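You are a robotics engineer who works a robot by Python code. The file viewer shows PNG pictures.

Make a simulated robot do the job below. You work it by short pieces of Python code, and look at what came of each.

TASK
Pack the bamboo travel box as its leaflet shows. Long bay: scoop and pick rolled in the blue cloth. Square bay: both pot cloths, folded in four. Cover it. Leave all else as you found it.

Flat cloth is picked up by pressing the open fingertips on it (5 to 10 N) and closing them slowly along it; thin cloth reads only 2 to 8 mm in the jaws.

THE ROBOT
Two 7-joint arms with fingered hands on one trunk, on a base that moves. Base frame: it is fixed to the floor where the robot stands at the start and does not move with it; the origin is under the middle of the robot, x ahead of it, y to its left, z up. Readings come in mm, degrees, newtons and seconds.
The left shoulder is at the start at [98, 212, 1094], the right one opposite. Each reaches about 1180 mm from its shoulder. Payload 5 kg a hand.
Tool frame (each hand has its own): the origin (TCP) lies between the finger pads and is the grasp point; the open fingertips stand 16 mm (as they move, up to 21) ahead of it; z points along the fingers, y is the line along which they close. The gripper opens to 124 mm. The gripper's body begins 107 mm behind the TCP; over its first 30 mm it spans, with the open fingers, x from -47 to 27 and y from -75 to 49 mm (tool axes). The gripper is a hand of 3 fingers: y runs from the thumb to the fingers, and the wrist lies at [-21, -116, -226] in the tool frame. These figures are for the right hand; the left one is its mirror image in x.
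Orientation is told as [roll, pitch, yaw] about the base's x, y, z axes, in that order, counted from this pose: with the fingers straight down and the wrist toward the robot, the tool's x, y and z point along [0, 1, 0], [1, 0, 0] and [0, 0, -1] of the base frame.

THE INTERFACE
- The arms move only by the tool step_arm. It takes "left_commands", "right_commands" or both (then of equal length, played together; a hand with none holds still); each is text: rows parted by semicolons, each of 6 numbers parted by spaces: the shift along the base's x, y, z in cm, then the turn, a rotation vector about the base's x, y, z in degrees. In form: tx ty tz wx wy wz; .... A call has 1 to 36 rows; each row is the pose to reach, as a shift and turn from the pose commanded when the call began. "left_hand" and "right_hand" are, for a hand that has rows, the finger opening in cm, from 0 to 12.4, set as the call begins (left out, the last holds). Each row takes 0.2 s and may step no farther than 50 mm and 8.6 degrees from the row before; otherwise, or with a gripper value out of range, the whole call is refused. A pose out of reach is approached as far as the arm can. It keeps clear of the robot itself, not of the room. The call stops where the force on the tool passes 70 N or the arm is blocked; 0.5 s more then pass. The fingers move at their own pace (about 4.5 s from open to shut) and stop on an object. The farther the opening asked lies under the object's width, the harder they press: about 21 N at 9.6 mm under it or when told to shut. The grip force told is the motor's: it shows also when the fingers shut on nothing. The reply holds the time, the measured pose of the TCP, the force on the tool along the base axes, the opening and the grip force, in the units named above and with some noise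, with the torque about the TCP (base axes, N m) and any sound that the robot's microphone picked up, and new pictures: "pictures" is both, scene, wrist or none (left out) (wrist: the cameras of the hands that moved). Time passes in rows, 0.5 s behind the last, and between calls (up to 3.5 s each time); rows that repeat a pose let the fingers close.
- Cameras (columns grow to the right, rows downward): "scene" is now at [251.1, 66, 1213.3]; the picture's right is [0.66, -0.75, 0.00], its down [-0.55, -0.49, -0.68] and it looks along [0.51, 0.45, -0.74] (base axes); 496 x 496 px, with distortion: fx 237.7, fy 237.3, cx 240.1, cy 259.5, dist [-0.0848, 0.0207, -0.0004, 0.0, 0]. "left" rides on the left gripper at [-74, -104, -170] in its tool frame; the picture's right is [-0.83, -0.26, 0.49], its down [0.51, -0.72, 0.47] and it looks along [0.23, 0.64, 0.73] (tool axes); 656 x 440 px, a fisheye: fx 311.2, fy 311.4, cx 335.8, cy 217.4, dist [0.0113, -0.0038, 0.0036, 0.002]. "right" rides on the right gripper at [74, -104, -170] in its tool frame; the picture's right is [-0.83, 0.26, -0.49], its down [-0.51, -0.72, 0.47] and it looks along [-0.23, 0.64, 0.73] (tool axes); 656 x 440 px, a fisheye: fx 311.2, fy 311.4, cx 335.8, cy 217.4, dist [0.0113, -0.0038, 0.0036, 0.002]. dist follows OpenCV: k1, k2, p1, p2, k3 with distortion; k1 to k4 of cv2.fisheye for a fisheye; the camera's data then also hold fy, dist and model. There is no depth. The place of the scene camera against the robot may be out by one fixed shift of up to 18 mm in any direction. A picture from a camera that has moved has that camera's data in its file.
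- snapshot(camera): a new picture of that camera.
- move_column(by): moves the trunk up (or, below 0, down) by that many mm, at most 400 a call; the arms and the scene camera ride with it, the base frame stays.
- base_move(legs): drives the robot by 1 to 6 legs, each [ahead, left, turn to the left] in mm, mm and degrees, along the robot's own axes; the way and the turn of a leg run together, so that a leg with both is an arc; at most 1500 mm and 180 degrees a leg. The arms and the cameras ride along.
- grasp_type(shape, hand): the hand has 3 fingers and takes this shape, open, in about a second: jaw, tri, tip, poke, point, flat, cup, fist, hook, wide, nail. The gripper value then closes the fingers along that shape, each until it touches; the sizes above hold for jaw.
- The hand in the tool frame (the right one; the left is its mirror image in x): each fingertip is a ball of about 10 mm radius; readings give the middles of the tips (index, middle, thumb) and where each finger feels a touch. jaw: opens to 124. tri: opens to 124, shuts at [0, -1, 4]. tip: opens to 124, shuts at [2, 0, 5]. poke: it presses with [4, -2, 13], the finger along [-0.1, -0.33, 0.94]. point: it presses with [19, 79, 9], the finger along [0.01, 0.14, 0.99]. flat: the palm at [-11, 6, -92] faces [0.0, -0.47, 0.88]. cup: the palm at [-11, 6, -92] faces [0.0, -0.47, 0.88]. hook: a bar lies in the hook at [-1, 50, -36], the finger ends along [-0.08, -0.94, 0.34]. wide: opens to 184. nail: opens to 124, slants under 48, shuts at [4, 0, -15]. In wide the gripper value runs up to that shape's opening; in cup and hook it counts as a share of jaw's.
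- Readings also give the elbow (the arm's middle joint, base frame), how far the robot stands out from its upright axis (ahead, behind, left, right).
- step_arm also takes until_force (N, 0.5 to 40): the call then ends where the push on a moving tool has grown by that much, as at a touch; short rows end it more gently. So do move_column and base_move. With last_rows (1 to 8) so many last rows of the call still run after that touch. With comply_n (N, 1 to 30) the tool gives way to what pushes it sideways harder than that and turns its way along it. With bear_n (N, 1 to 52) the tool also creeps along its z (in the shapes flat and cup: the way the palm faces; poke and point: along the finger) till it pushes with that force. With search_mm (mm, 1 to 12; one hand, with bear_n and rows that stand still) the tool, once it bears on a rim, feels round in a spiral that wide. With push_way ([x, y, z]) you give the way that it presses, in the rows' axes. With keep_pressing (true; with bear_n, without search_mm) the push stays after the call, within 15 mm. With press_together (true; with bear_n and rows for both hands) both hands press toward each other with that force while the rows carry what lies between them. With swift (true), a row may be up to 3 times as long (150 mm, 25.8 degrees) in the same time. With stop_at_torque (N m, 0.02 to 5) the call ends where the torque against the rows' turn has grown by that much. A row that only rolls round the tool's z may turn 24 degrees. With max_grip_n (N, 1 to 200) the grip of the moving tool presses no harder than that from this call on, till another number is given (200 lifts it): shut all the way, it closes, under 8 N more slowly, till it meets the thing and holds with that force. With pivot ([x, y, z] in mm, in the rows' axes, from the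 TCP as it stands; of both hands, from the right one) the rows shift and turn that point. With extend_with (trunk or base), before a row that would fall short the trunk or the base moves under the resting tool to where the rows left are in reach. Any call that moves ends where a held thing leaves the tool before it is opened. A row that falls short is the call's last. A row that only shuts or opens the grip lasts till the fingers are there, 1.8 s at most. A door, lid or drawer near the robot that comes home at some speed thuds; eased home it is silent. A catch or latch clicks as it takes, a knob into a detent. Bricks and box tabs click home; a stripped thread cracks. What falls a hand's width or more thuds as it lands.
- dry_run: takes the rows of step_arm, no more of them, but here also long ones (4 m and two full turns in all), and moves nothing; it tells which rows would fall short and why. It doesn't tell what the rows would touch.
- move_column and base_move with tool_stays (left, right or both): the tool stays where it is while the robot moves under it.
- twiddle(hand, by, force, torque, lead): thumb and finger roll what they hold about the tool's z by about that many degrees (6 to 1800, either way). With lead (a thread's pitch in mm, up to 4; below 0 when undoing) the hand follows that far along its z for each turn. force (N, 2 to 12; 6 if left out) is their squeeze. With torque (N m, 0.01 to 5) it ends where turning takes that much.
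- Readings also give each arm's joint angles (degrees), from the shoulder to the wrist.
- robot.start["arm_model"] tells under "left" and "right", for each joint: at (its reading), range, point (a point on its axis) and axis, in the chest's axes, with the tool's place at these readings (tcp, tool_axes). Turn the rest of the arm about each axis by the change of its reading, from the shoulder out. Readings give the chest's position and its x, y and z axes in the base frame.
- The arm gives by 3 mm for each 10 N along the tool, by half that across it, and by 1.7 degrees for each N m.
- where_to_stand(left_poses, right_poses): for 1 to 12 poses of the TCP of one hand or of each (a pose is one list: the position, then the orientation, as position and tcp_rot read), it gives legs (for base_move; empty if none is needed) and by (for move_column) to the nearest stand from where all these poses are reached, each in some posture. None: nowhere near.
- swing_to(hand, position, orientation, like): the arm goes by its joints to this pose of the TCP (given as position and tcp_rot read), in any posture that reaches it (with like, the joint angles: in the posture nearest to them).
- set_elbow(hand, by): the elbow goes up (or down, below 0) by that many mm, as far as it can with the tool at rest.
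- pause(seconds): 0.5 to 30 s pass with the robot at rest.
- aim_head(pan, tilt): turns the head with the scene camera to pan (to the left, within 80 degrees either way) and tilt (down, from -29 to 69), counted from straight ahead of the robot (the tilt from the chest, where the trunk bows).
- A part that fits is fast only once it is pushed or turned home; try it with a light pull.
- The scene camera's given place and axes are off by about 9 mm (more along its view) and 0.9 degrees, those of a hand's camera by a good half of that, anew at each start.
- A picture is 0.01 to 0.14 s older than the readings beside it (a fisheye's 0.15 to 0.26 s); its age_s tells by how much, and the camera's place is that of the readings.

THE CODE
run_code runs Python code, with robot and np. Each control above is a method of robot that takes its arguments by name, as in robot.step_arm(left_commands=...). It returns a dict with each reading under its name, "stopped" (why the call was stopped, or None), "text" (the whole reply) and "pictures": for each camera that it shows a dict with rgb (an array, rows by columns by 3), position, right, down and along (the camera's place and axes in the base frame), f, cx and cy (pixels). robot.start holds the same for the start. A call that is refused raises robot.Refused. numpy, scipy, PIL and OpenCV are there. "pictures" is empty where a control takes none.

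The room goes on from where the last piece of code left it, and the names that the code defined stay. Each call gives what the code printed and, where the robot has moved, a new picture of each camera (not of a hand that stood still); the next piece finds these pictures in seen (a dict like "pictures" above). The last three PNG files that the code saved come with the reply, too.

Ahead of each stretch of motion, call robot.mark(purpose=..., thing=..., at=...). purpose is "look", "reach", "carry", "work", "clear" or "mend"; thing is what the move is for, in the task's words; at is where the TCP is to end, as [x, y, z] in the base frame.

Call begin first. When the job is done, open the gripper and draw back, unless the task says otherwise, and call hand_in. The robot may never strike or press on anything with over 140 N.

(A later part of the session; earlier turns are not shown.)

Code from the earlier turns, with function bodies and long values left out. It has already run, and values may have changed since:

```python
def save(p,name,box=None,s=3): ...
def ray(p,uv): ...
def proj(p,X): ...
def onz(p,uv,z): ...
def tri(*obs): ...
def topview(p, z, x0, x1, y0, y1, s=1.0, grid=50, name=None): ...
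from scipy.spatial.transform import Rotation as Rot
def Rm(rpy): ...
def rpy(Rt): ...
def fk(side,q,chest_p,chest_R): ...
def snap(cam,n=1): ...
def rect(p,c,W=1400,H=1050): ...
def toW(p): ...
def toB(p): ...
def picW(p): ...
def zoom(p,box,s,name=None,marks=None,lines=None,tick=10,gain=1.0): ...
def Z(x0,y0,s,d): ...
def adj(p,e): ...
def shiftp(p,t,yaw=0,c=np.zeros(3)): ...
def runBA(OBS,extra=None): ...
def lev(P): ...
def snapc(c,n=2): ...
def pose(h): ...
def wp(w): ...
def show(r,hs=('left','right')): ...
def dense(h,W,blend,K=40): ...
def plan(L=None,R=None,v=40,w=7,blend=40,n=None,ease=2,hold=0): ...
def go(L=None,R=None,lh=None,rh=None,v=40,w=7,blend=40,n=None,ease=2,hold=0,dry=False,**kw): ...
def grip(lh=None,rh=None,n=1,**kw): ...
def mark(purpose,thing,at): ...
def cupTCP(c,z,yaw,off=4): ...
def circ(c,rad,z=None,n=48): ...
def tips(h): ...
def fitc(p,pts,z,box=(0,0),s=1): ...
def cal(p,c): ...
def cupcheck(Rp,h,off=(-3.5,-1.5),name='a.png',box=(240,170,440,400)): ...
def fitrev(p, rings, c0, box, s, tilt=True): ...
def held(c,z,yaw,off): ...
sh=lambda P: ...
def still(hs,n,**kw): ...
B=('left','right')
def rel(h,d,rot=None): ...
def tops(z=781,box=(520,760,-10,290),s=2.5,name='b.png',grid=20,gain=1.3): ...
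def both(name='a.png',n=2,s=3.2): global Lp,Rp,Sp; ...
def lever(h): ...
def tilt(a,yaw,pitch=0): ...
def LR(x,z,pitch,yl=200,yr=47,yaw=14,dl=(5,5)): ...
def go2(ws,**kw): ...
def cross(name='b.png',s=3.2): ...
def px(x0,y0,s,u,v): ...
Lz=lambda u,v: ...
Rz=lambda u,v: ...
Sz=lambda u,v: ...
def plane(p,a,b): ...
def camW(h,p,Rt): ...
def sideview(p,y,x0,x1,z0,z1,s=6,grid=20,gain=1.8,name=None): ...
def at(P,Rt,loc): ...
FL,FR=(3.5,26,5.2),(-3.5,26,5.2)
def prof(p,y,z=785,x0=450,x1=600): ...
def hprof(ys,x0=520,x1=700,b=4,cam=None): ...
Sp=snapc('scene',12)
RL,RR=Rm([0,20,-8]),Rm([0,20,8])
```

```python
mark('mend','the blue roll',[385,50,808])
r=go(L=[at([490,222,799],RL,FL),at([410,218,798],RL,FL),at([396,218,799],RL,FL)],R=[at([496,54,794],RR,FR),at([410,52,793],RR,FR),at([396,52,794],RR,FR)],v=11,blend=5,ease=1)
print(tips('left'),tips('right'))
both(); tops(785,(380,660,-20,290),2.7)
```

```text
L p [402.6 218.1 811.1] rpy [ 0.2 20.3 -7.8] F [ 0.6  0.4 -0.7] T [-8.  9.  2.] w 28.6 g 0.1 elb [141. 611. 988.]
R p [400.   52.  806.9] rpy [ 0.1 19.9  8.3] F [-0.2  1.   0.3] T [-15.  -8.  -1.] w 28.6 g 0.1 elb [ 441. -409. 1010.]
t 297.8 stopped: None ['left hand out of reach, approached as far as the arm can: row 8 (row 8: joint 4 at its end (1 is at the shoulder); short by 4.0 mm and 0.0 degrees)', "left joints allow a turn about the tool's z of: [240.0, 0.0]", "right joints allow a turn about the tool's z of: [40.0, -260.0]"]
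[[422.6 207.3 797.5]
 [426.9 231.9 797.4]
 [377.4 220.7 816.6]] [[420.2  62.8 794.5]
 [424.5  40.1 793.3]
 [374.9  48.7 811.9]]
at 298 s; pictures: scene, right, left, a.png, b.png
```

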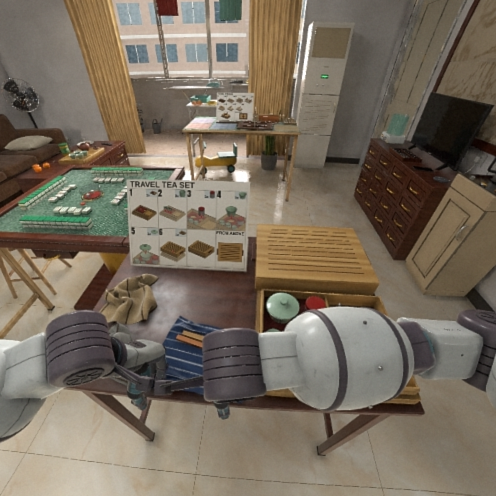

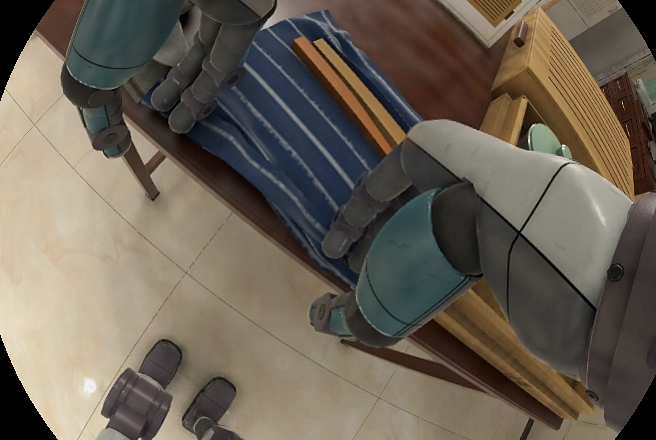

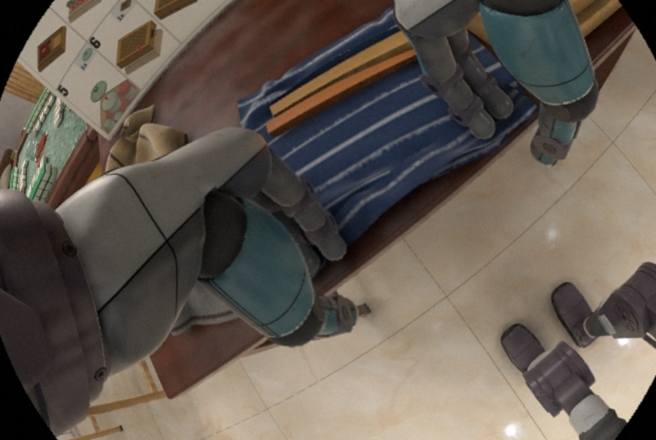

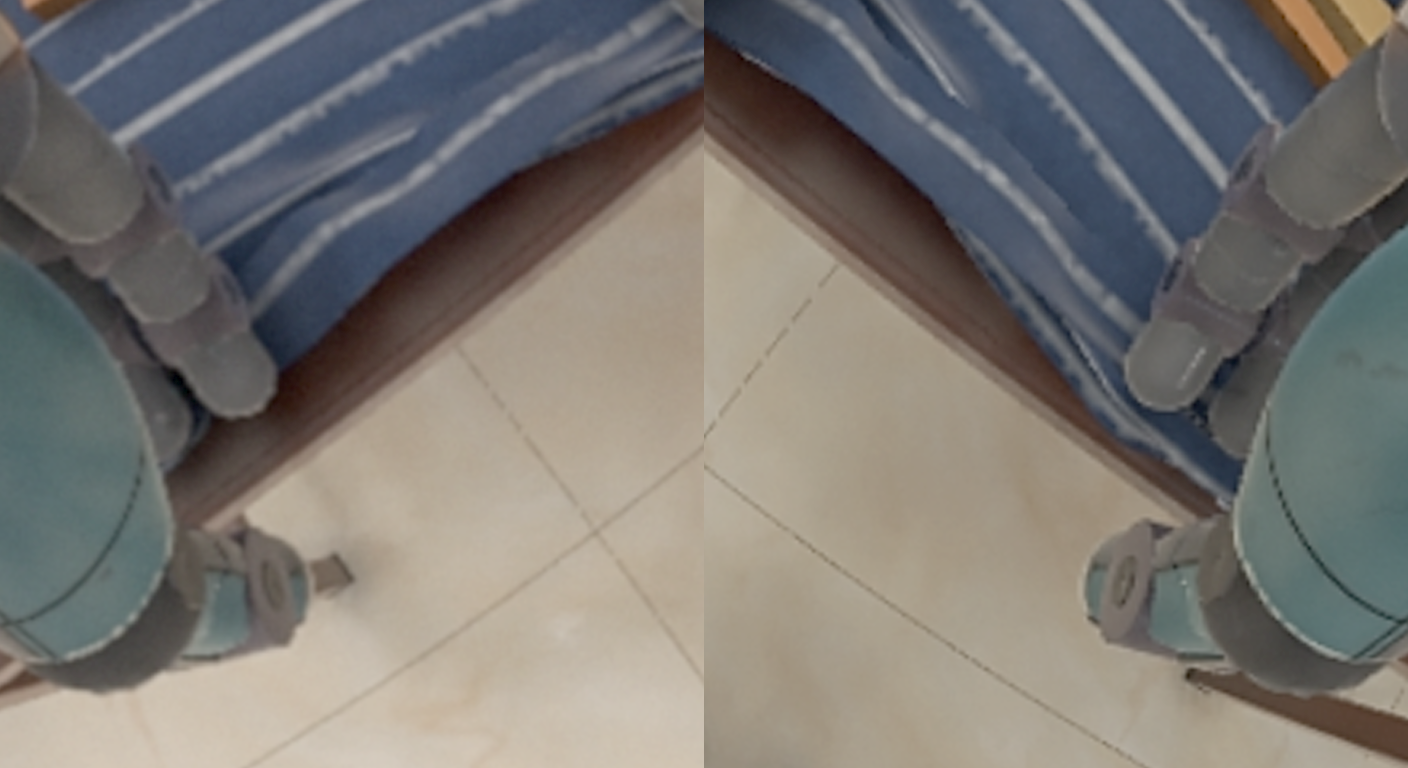

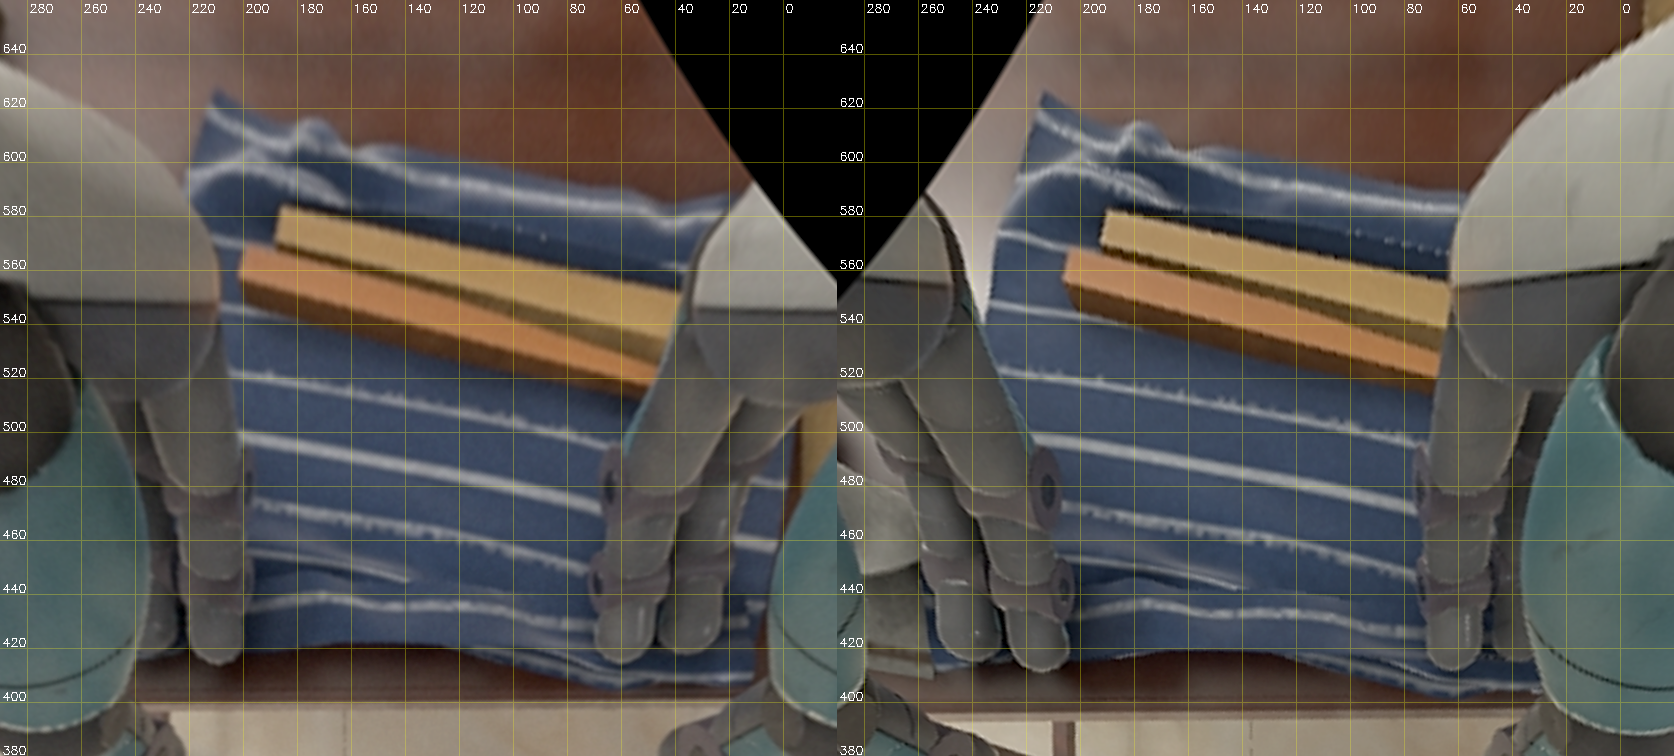

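```python
RL,RR=Rm([0,20,-14]),Rm([0,20,0])
mark('mend','the blue roll',at([572,45,793],RR,FR)[0])
r=go(L=[rel('left',[12,0,40]),at([602,203,835],RL,FL)],R=[rel('right',[12,0,40]),at([572,45,830],RR,FR)],v=[14,30],blend=20,ease=1.5)
both(); tops(785,(380,660,-40,290),2.5); zoom(Sp,(140,300,270,400),10,'a.png',gain=1.7,tick=0)
```

```text
L p [407.3 218.2 820.5] rpy [ 0.2 20.4 -7.8] F [ 0.1  0.2 -1.3] T [-6.  1.  3.] w 28.6 g 0.0 elb [147. 610. 988.]
R p [404.9  52.2 823.1] rpy [ 0.1 20.1  8.4] F [-0.1  0.7  0.1] T [-11.  -3.   0.] w 28.6 g 0.1 elb [ 446. -408. 1016.]
t 298.7 stopped: None ['left hand out of reach, approached as far as the arm can: row 2 (row 2: joint 4 at its end (1 is at the shoulder); short by 7.0 mm and 0.0 degrees)', "left joints allow a turn about the tool's z of: [240.0, 0.0]", "right joints allow a turn about the tool's z of: [40.0, -260.0]"]
at 299 s; pictures: scene, right, left, b.png, a.png
```

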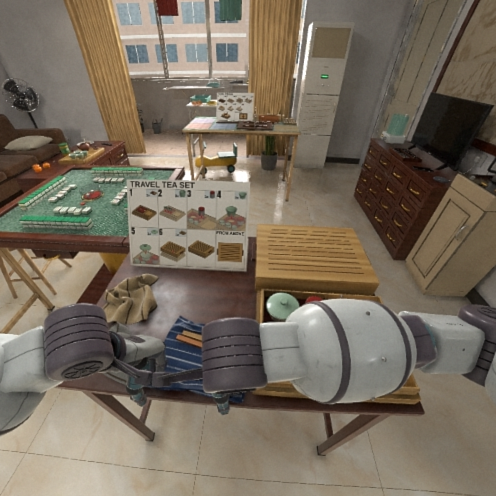

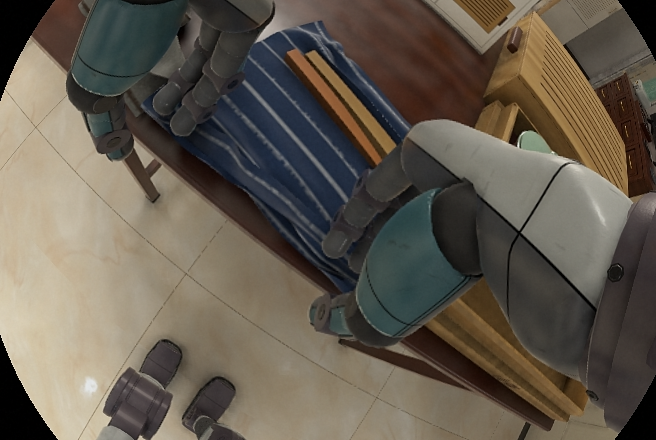

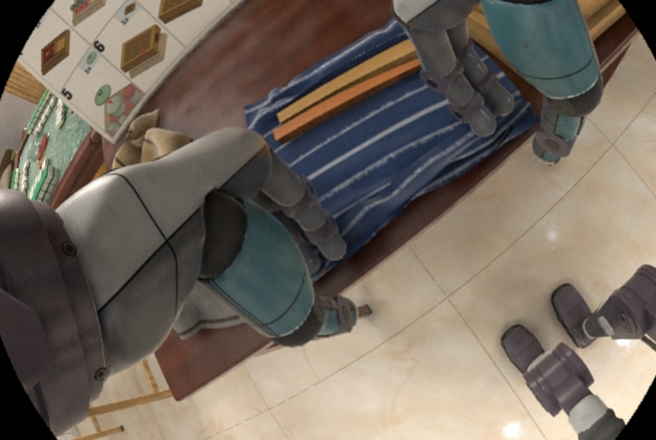

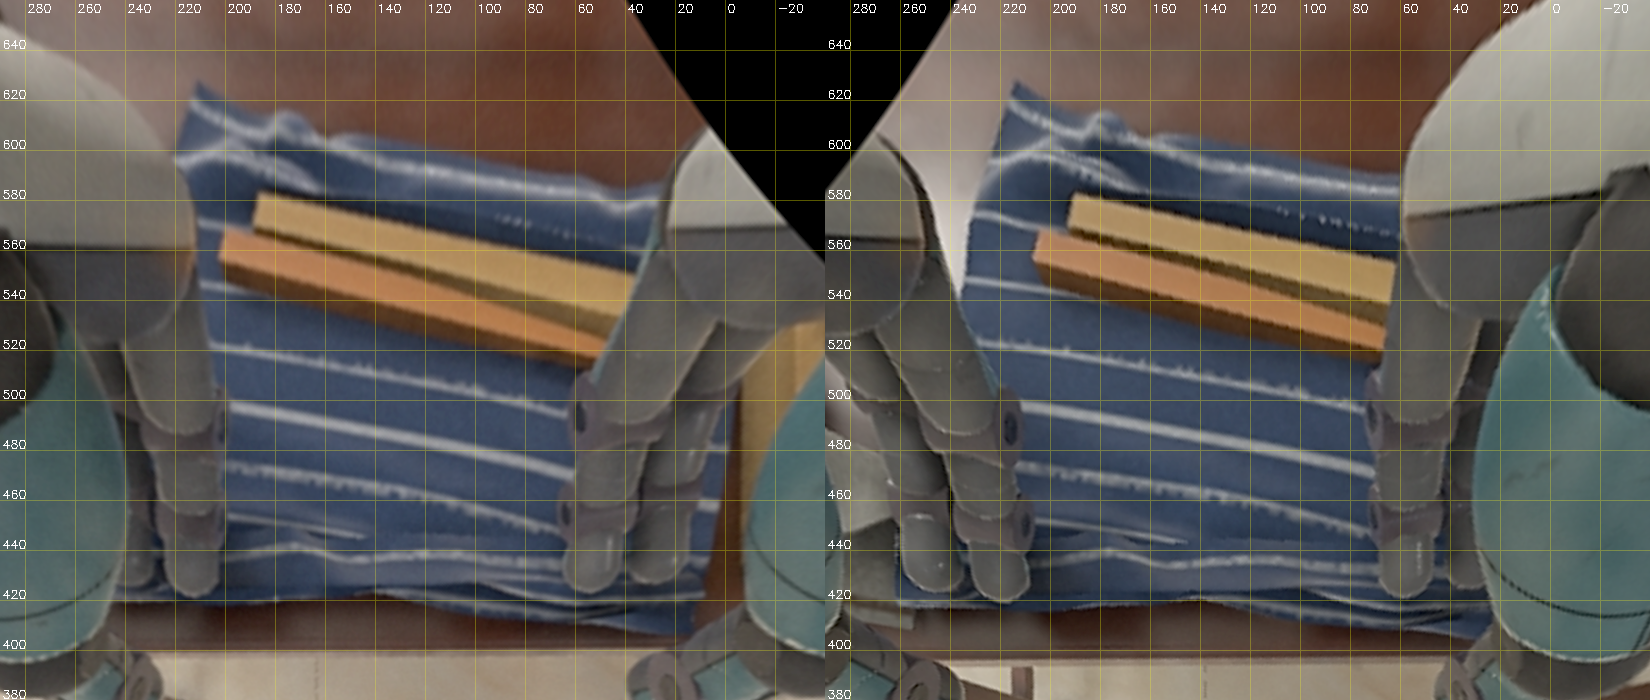

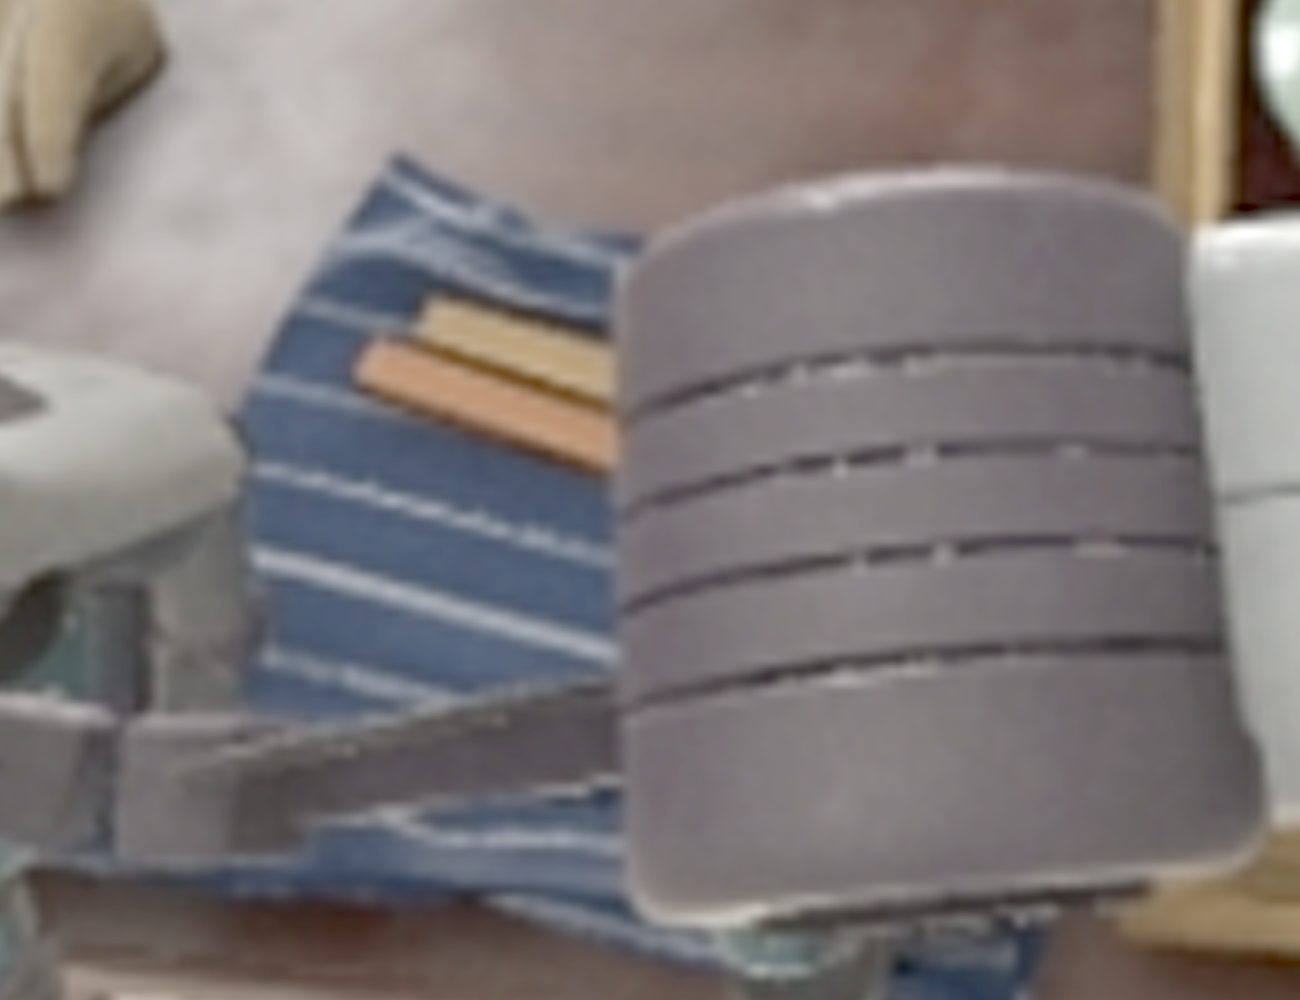

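```python
r=go(L=[at([442,220,836],Rm([0,31,-8]),FL),at([602,203,835],RL,FL)],R=[rel('right',[12,0,22]),at([572,45,830],RR,FR)],v=[14,30],w=5,blend=15,ease=1)
both(); tops(785,(380,660,-40,290),2.5); zoom(Sp,(140,300,270,400),10,'a.png',gain=1.7,tick=0)
```

```text
L p [578.7 205.2 849.1] rpy [ -0.2  20.3 -14. ] F [ 1.2  0.3 -0.4] T [-12.  22.   0.] w 28.6 g 0.0 elb [274. 552. 974.]
R p [549.2  48.4 844. ] rpy [-0.1 19.7 -0.2] F [-0.6  0.5  0.8] T [ -9. -12.   6.] w 28.6 g 0.1 elb [ 463. -409. 1050.]
t 301.2 stopped: None ["left joints allow a turn about the tool's z of: [210.0, -40.0]", "right joints allow a turn about the tool's z of: [30.0, -250.0]"]
at 301 s; pictures: scene, right, left, b.png, a.png
```

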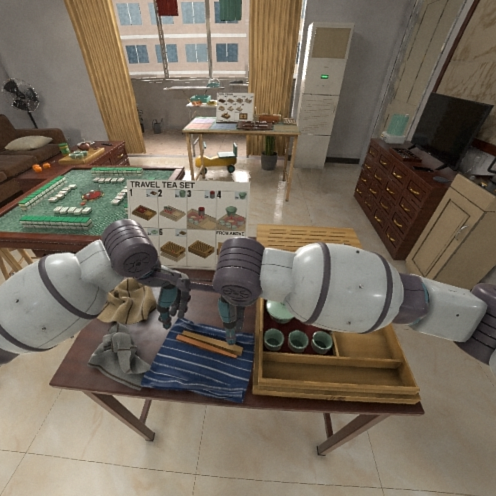

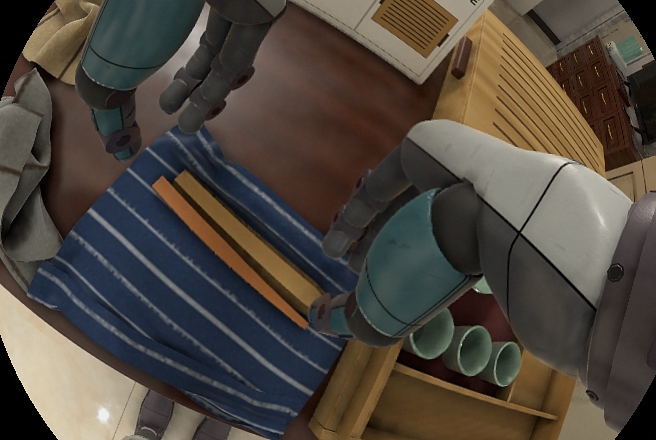

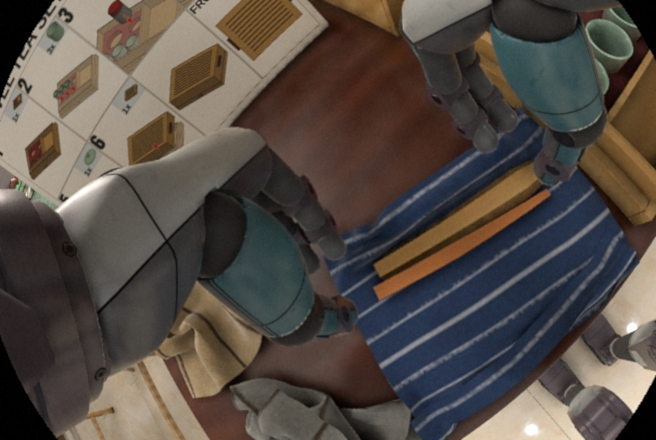

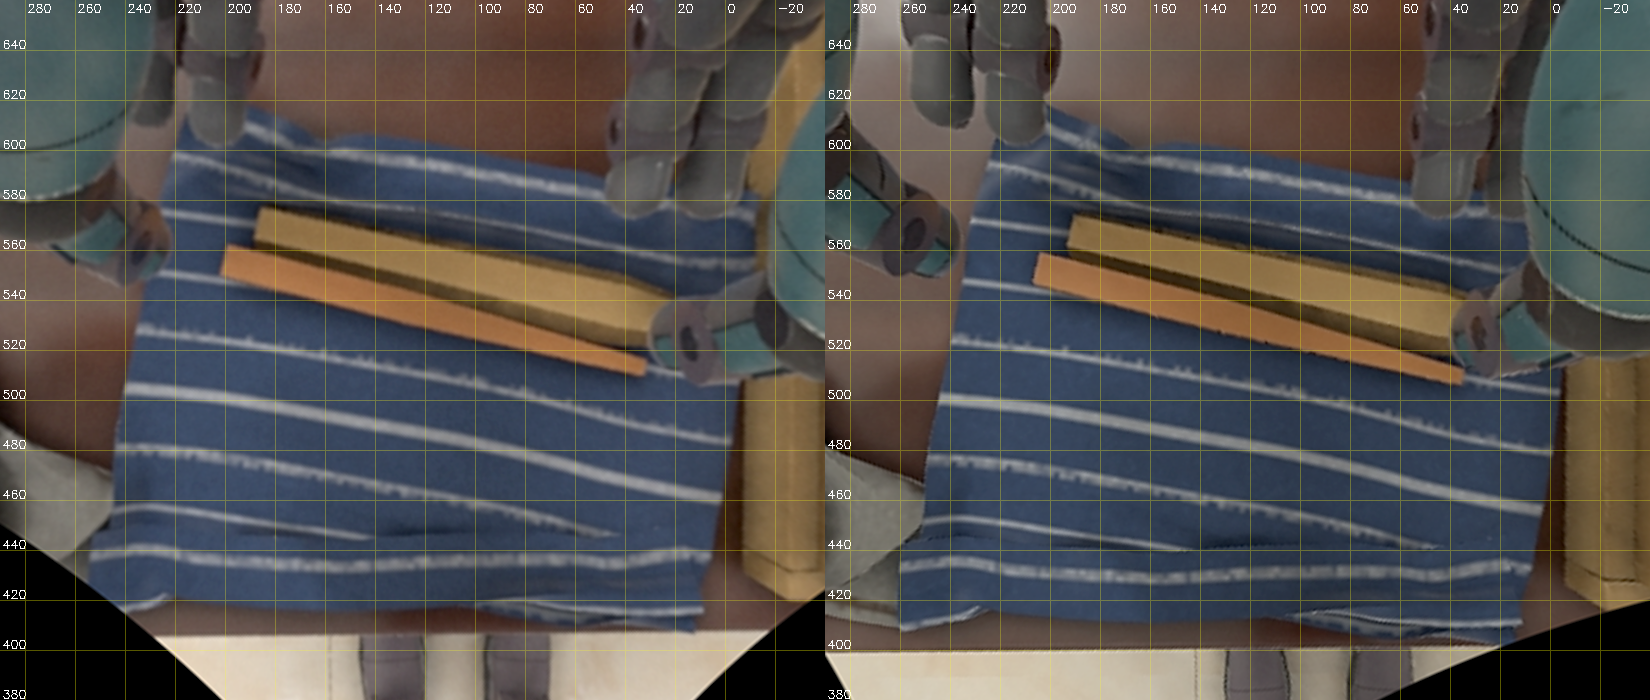

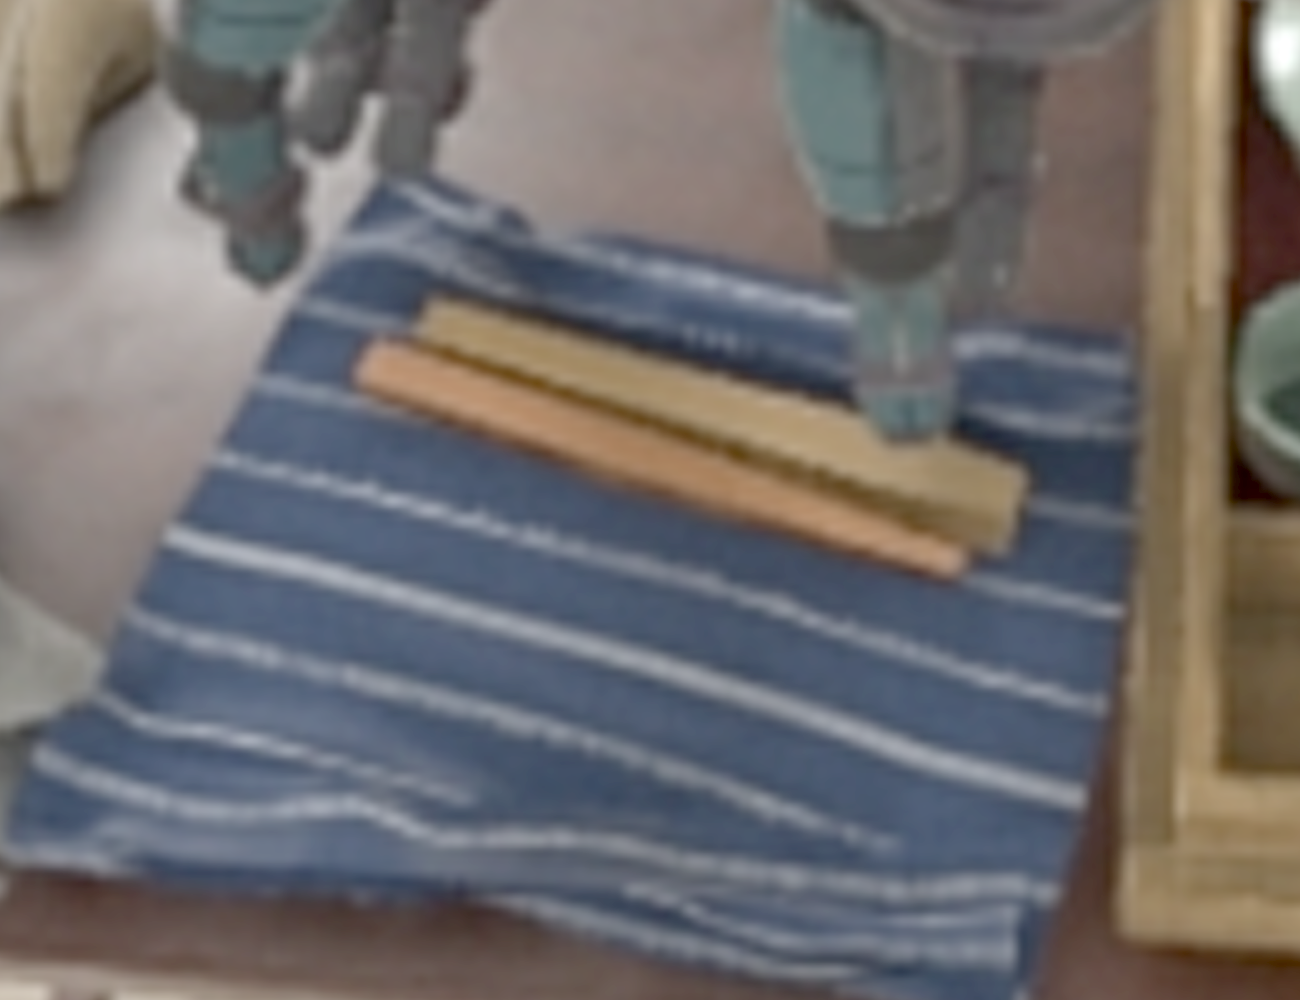

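```python
r=go(L=[at([604,202,798],RL,FL)],R=[at([573,45,792],RR,FR)],n=6,ease=1.5)
r=still(B,4,bear_n=4,push_way=[0,0,-1])
pl,pr=pose('left')[0],pose('right')[0]
RL2,RR2=Rm([0,20,-6]),Rm([0,20,9])
zl=tips('left')[:2,2].mean(); zr=tips('right')[:2,2].mean(); print(zl,zr)
r=go(L=[at([696,231,zl],RL2,FL)],R=[at([694,68,zr],RR2,FR)],v=13,ease=1.5,bear_n=4,push_way=[0,0,-1])
both(); tops(785,(460,740,-20,310),2.5); zoom(Sp,(140,285,270,385),10,'a.png',gain=1.7,tick=0)
```

```text
L p [581.4 204.5 812.1] rpy [ -0.3  19.8 -14.5] F [ 0.5  1.  -0.5] T [-28.  10.   0.] w 28.6 g 0.2 elb [262. 550. 964.]
R p [550.6  48.3 805.4] rpy [ 0. 20.  0.] F [-0.1  0.1  0.5] T [-0. -2.  5.] w 28.6 g 0.1 elb [ 454. -411. 1035.]
t 302.8 stopped: None ["left joints allow a turn about the tool's z of: [210.0, -30.0]", "right joints allow a turn about the tool's z of: [30.0, -240.0]"]
L p [581.7 204.1 807.3] rpy [ -0.4  19.6 -14.5] F [1.4 1.8 3.5] T [-47.   7.  -6.] w 29.8 g 0.0 elb [259. 550. 962.]
R p [551.1  48.4 802.3] rpy [ 0.1 19.8  0. ] F [ 0.9 -0.3  3.6] T [ 13. -18.   5.] w 28.6 g 0.0 elb [ 453. -410. 1034.]
t 304.1 stopped: None ['right_touch: [[13.1, 24.0, 16.0], -, -]', "left joints allow a turn about the tool's z of: [210.0, -30.0]", "right joints allow a turn about the tool's z of: [30.0, -240.0]"]
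794.3167850590811 788.9891867130536
L p [672.5 229.9 808.6] rpy [ 0.1 19.9 -6. ] F [-1.2  0.2  5.3] T [-12.   2.   1.] w 30.0 g 0.1 elb [303. 520. 961.]
R p [669.2  67.9 802.8] rpy [ 0.  20.5  9.1] F [-0.9  1.   3.1] T [-7. -4.  2.] w 29.5 g 0.1 elb [ 480. -369. 1050.]
t 306.7 stopped: None ['left_touch: [[-14.2, 26.4, 16.2], -, -]', 'right_touch: [[14.3, 26.1, 15.2], -, -]', "left joints allow a turn about the tool's z of: [200.0, -30.0]", "right joints allow a turn about the tool's z of: [30.0, -200.0]"]
at 307 s; pictures: scene, right, left, b.png, a.png
```

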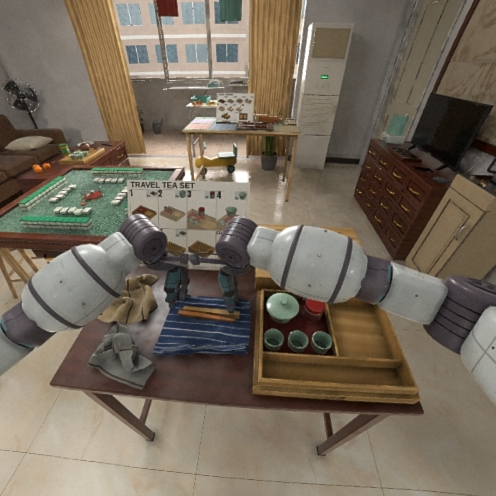

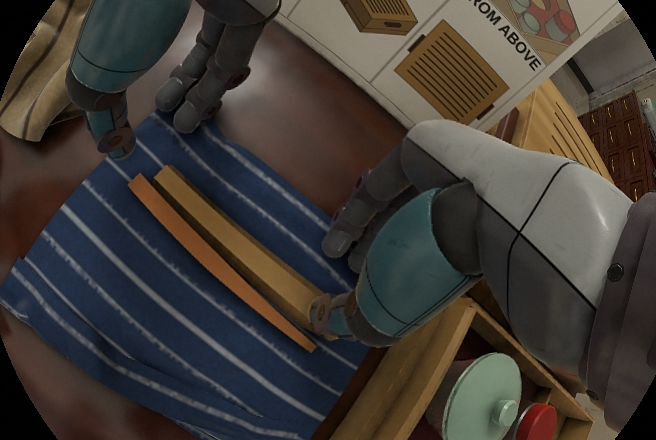

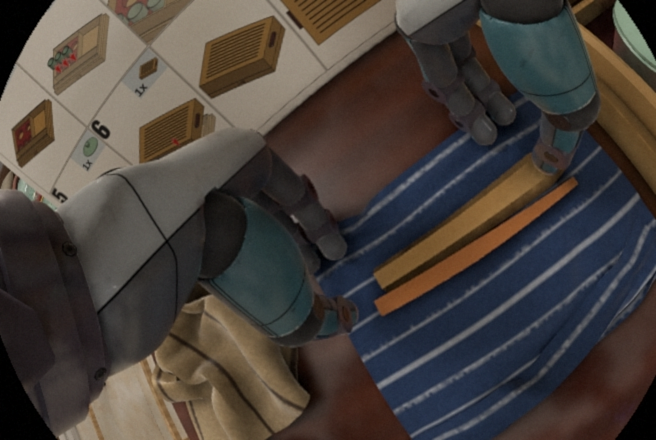

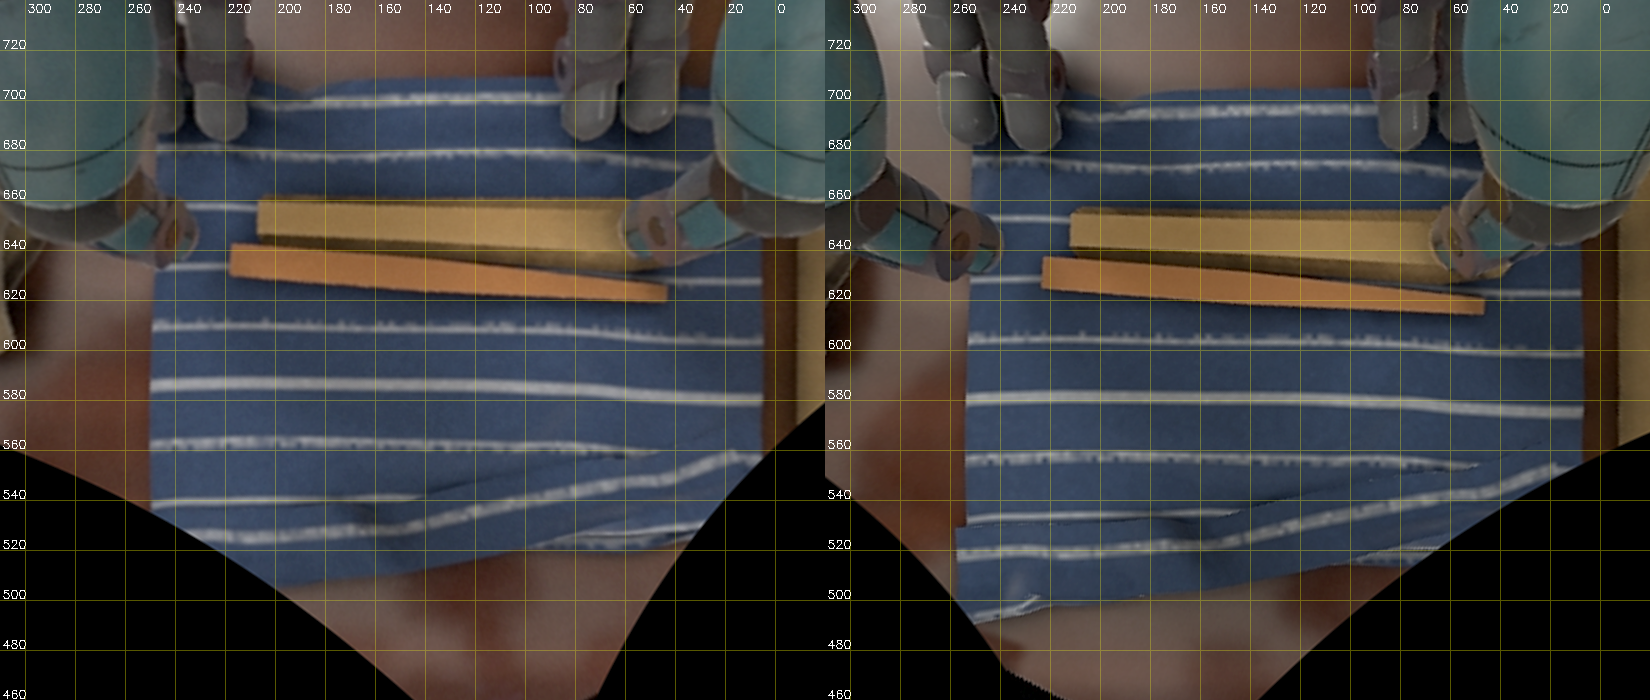

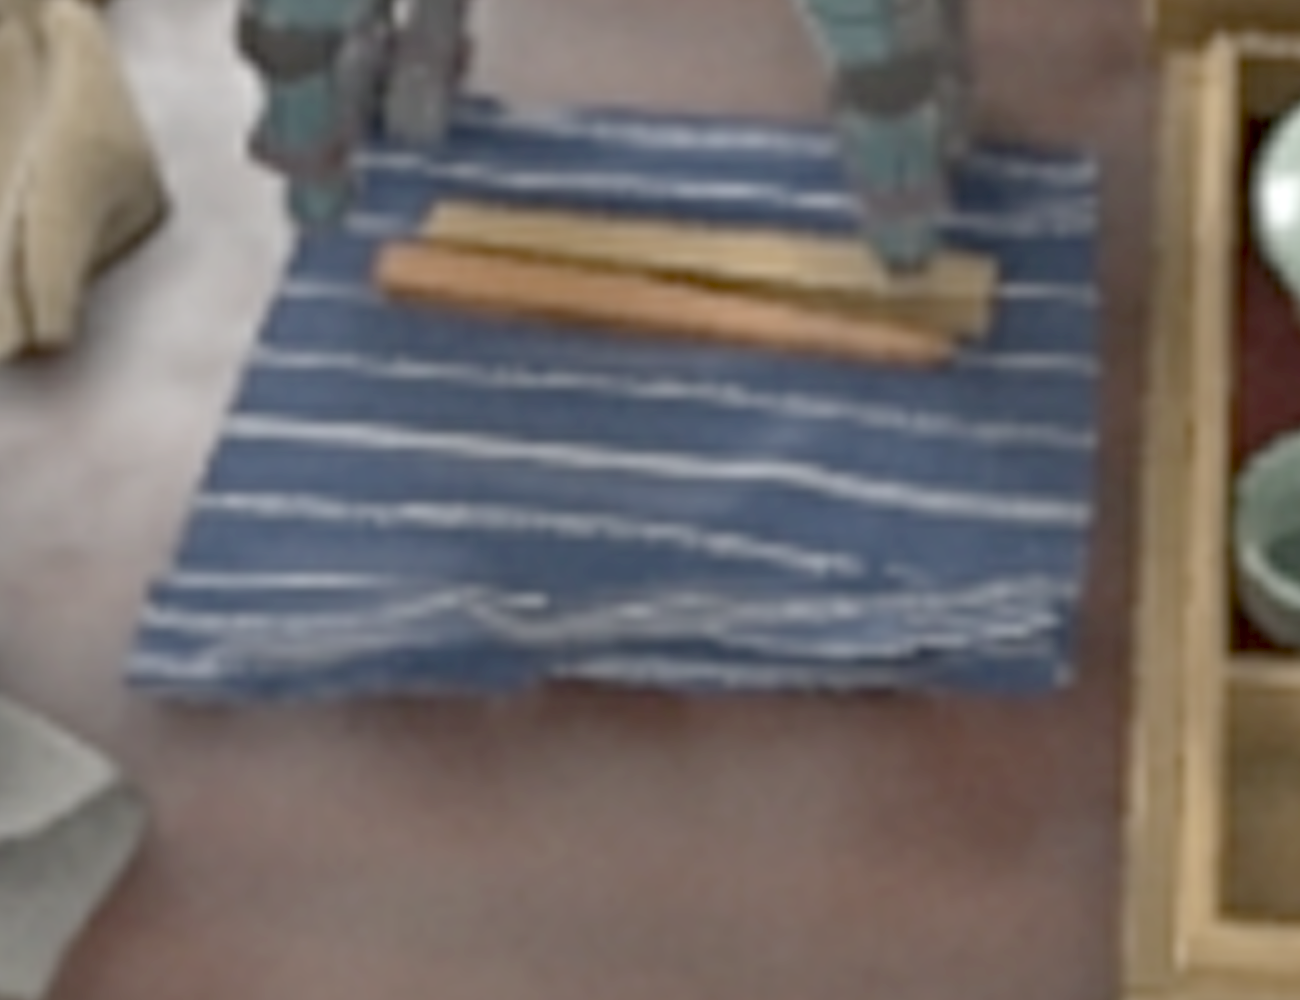

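```python
mark('mend','the blue cloth',[566,55,797])
r=go(L=[[668,226,838,0,15,-8],[556,212,834,0,4,-10],[551,210,804,0,2.3,-10]],R=[[664,64,834,0,15,9],[570,52,830,0,4,10],[565,50,799,0,2.3,10]],v=[12,28,10],blend=20,ease=1)
r=still(B,4,bear_n=5)
lever('left');lever('right'); print(tips('left'),tips('right'))
both(); tops(785,(440,700,-20,290),2.7)
```

```text
L p [551.7 210.5 801.3] rpy [ 0.5  2.5 -9.7] F [0.4 0.3 0. ] T [-9.  5. -3.] w 30.8 g 0.1 elb [174. 588. 966.]
R p [566.4  49.6 797.3] rpy [-0.   2.2  9.8] F [-0.   0.3  0.1] T [-4.  1. -2.] w 29.5 g 0.1 elb [ 434. -432. 1022.]
t 309.3 stopped: None ["left joints allow a turn about the tool's z of: [240.0, -50.0]", "right joints allow a turn about the tool's z of: [80.0, -250.0]"]
L p [551.9 210.5 800.6] rpy [ 0.4  2.2 -9.7] F [1.2 1.  5.5] T [-16.  -9.   0.] w 30.9 g 0.1 elb [173. 588. 966.]
R p [566.5  49.8 795.9] rpy [0.2 1.8 9.8] F [ 0.4 -0.4  5.3] T [  2. -15.  -5.] w 30.1 g 0.0 elb [ 433. -432. 1020.]
t 310.7 stopped: None ['left_touch: [[-13.4, 24.6, 15.2], -, -]', 'right_touch: [[12.7, 25.6, 16.2], -, -]', "left joints allow a turn about the tool's z of: [240.0, -50.0]", "right joints allow a turn about the tool's z of: [80.0, -250.0]"]
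left Ftool [ 1.2  0.8 -5.5] load centre y_t 18.5
right Ftool [-0.4  0.2 -5.3] load centre y_t 27.5
[[574.3 199.3 794.2]
 [579.8 223.  794.5]
 [525.1 215.2 797.4]] [[588.5  62.3 790.7]
 [592.8  39.4 790.6]
 [541.2  45.8 792.8]]
at 311 s; pictures: scene, right, left, a.png, b.png
```

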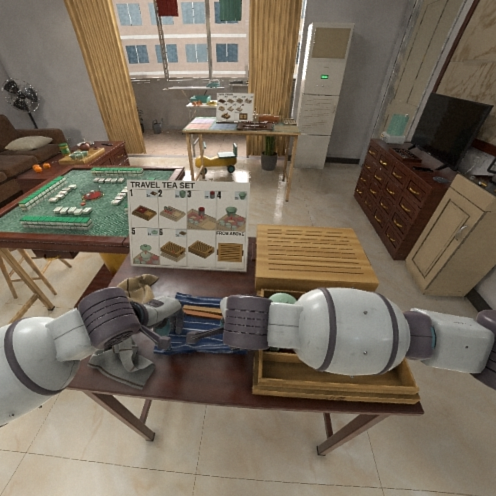

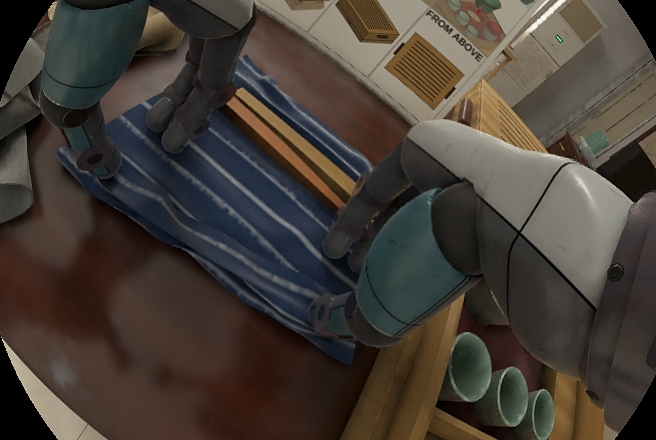

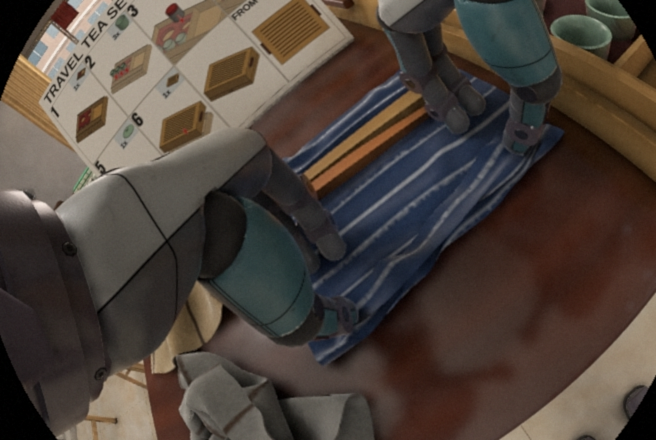

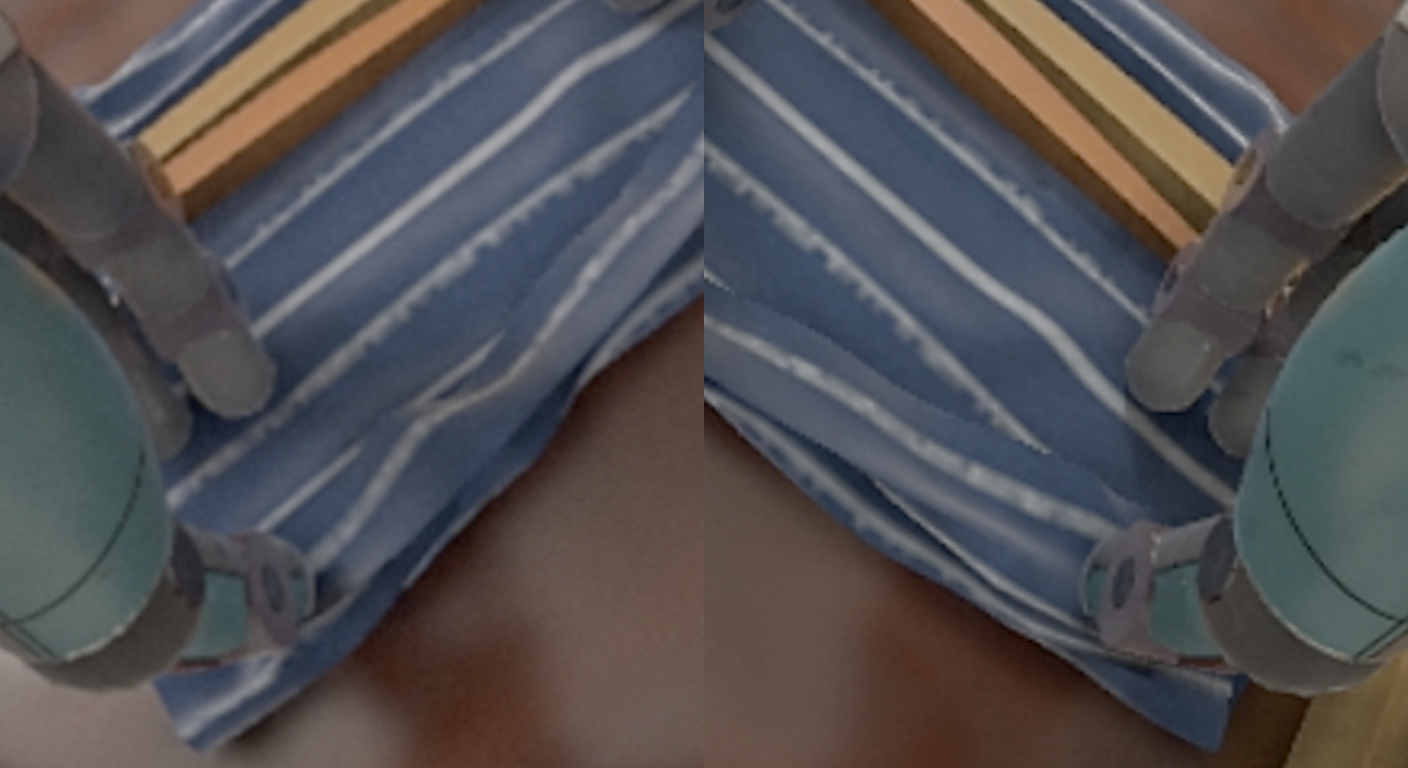

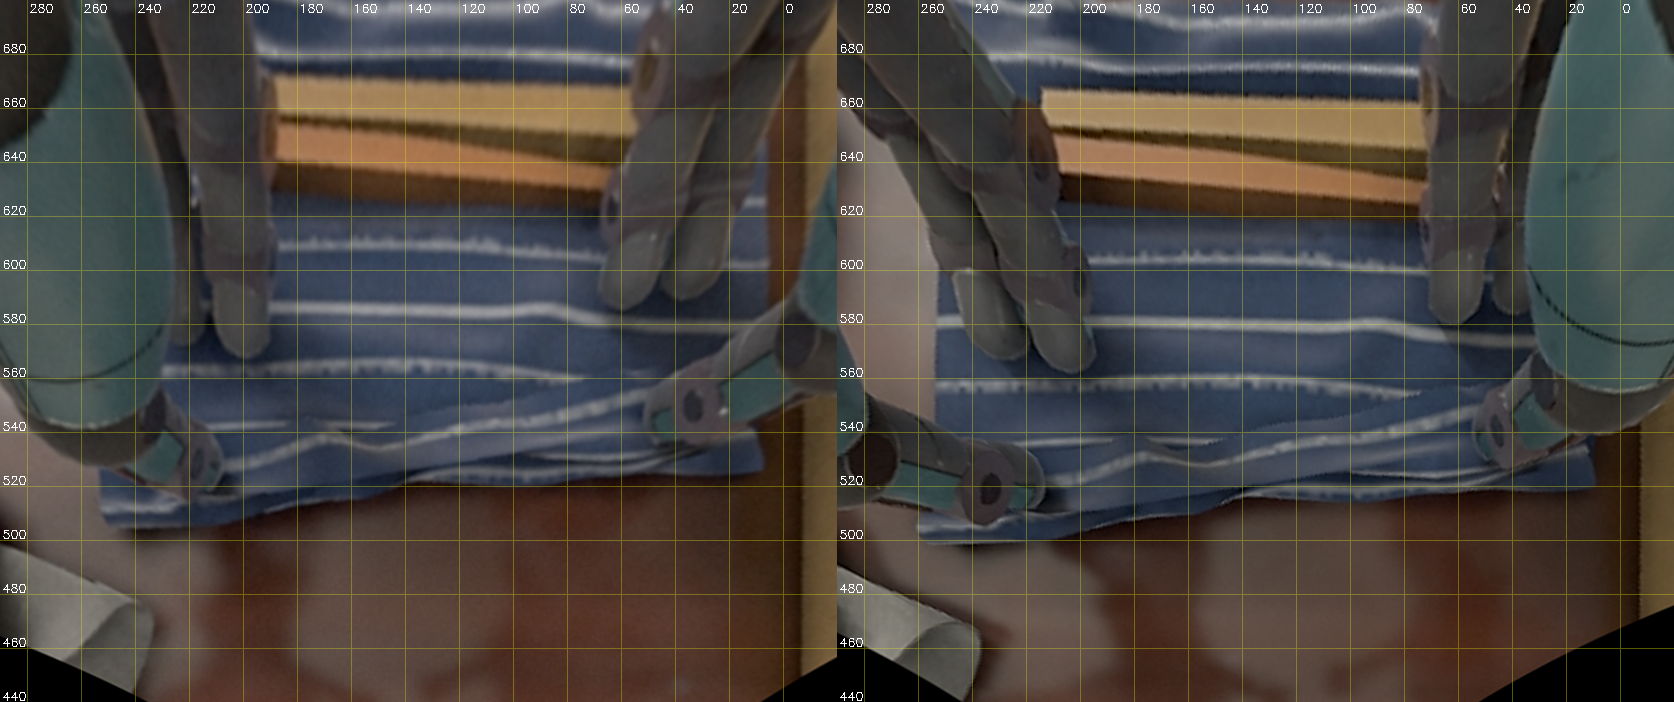

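```python
def alongy(h,d,dpitch=0,dz=0):
    p,Rt=pose(h); y=Rt[:,1].copy(); y[2]=0; y/=np.linalg.norm(y); ax=np.cross([0,0,1],y)
    return (p+d*y+[0,0,dz],Rot.from_rotvec(np.radians(dpitch)*ax).as_matrix()@Rt)
r=go(L=[alongy('left',-41,-2.0)],R=[alongy('right',-41,-1.8)],n=15,ease=0.5,bear_n=6,lh=112,rh=112)
lever('left');lever('right'); print(tips('left'),tips('right'))
both(); tops(785,(420,700,-20,290),2.7)
```

```text
L p [512.2 216.6 799.7] rpy [ 0.5 -0.4 -9.7] F [1.3 0.9 5.2] T [ -4. -39.   1.] w 114.1 g 0.1 elb [136. 609. 984.]
R p [526.9  43.9 795.6] rpy [ 0.1 -0.5  9.8] F [1.8 0.2 7. ] T [ -6. -47.   2.] w 112.0 g 0.1 elb [ 420. -440. 1006.]
t 314.1 stopped: None ['left_touch: [-, [10.1, 67.3, 17.1], -]', "left joints allow a turn about the tool's z of: [240.0, -50.0]", "right joints allow a turn about the tool's z of: [30.0, -260.0]"]
left Ftool [ 1.1  1.2 -5.2] load centre y_t 72.1
right Ftool [-0.1  1.9 -7. ] load centre y_t 60.7
[[575.5 196.2 794.8]
 [579.7 220.5 795. ]
 [446.1 227.9 795.2]] [[590.2  63.9 791. ]
 [595.5  39.  791.2]
 [460.7  33.  792.1]]
at 314 s; pictures: scene, right, left, a.png, b.png
```

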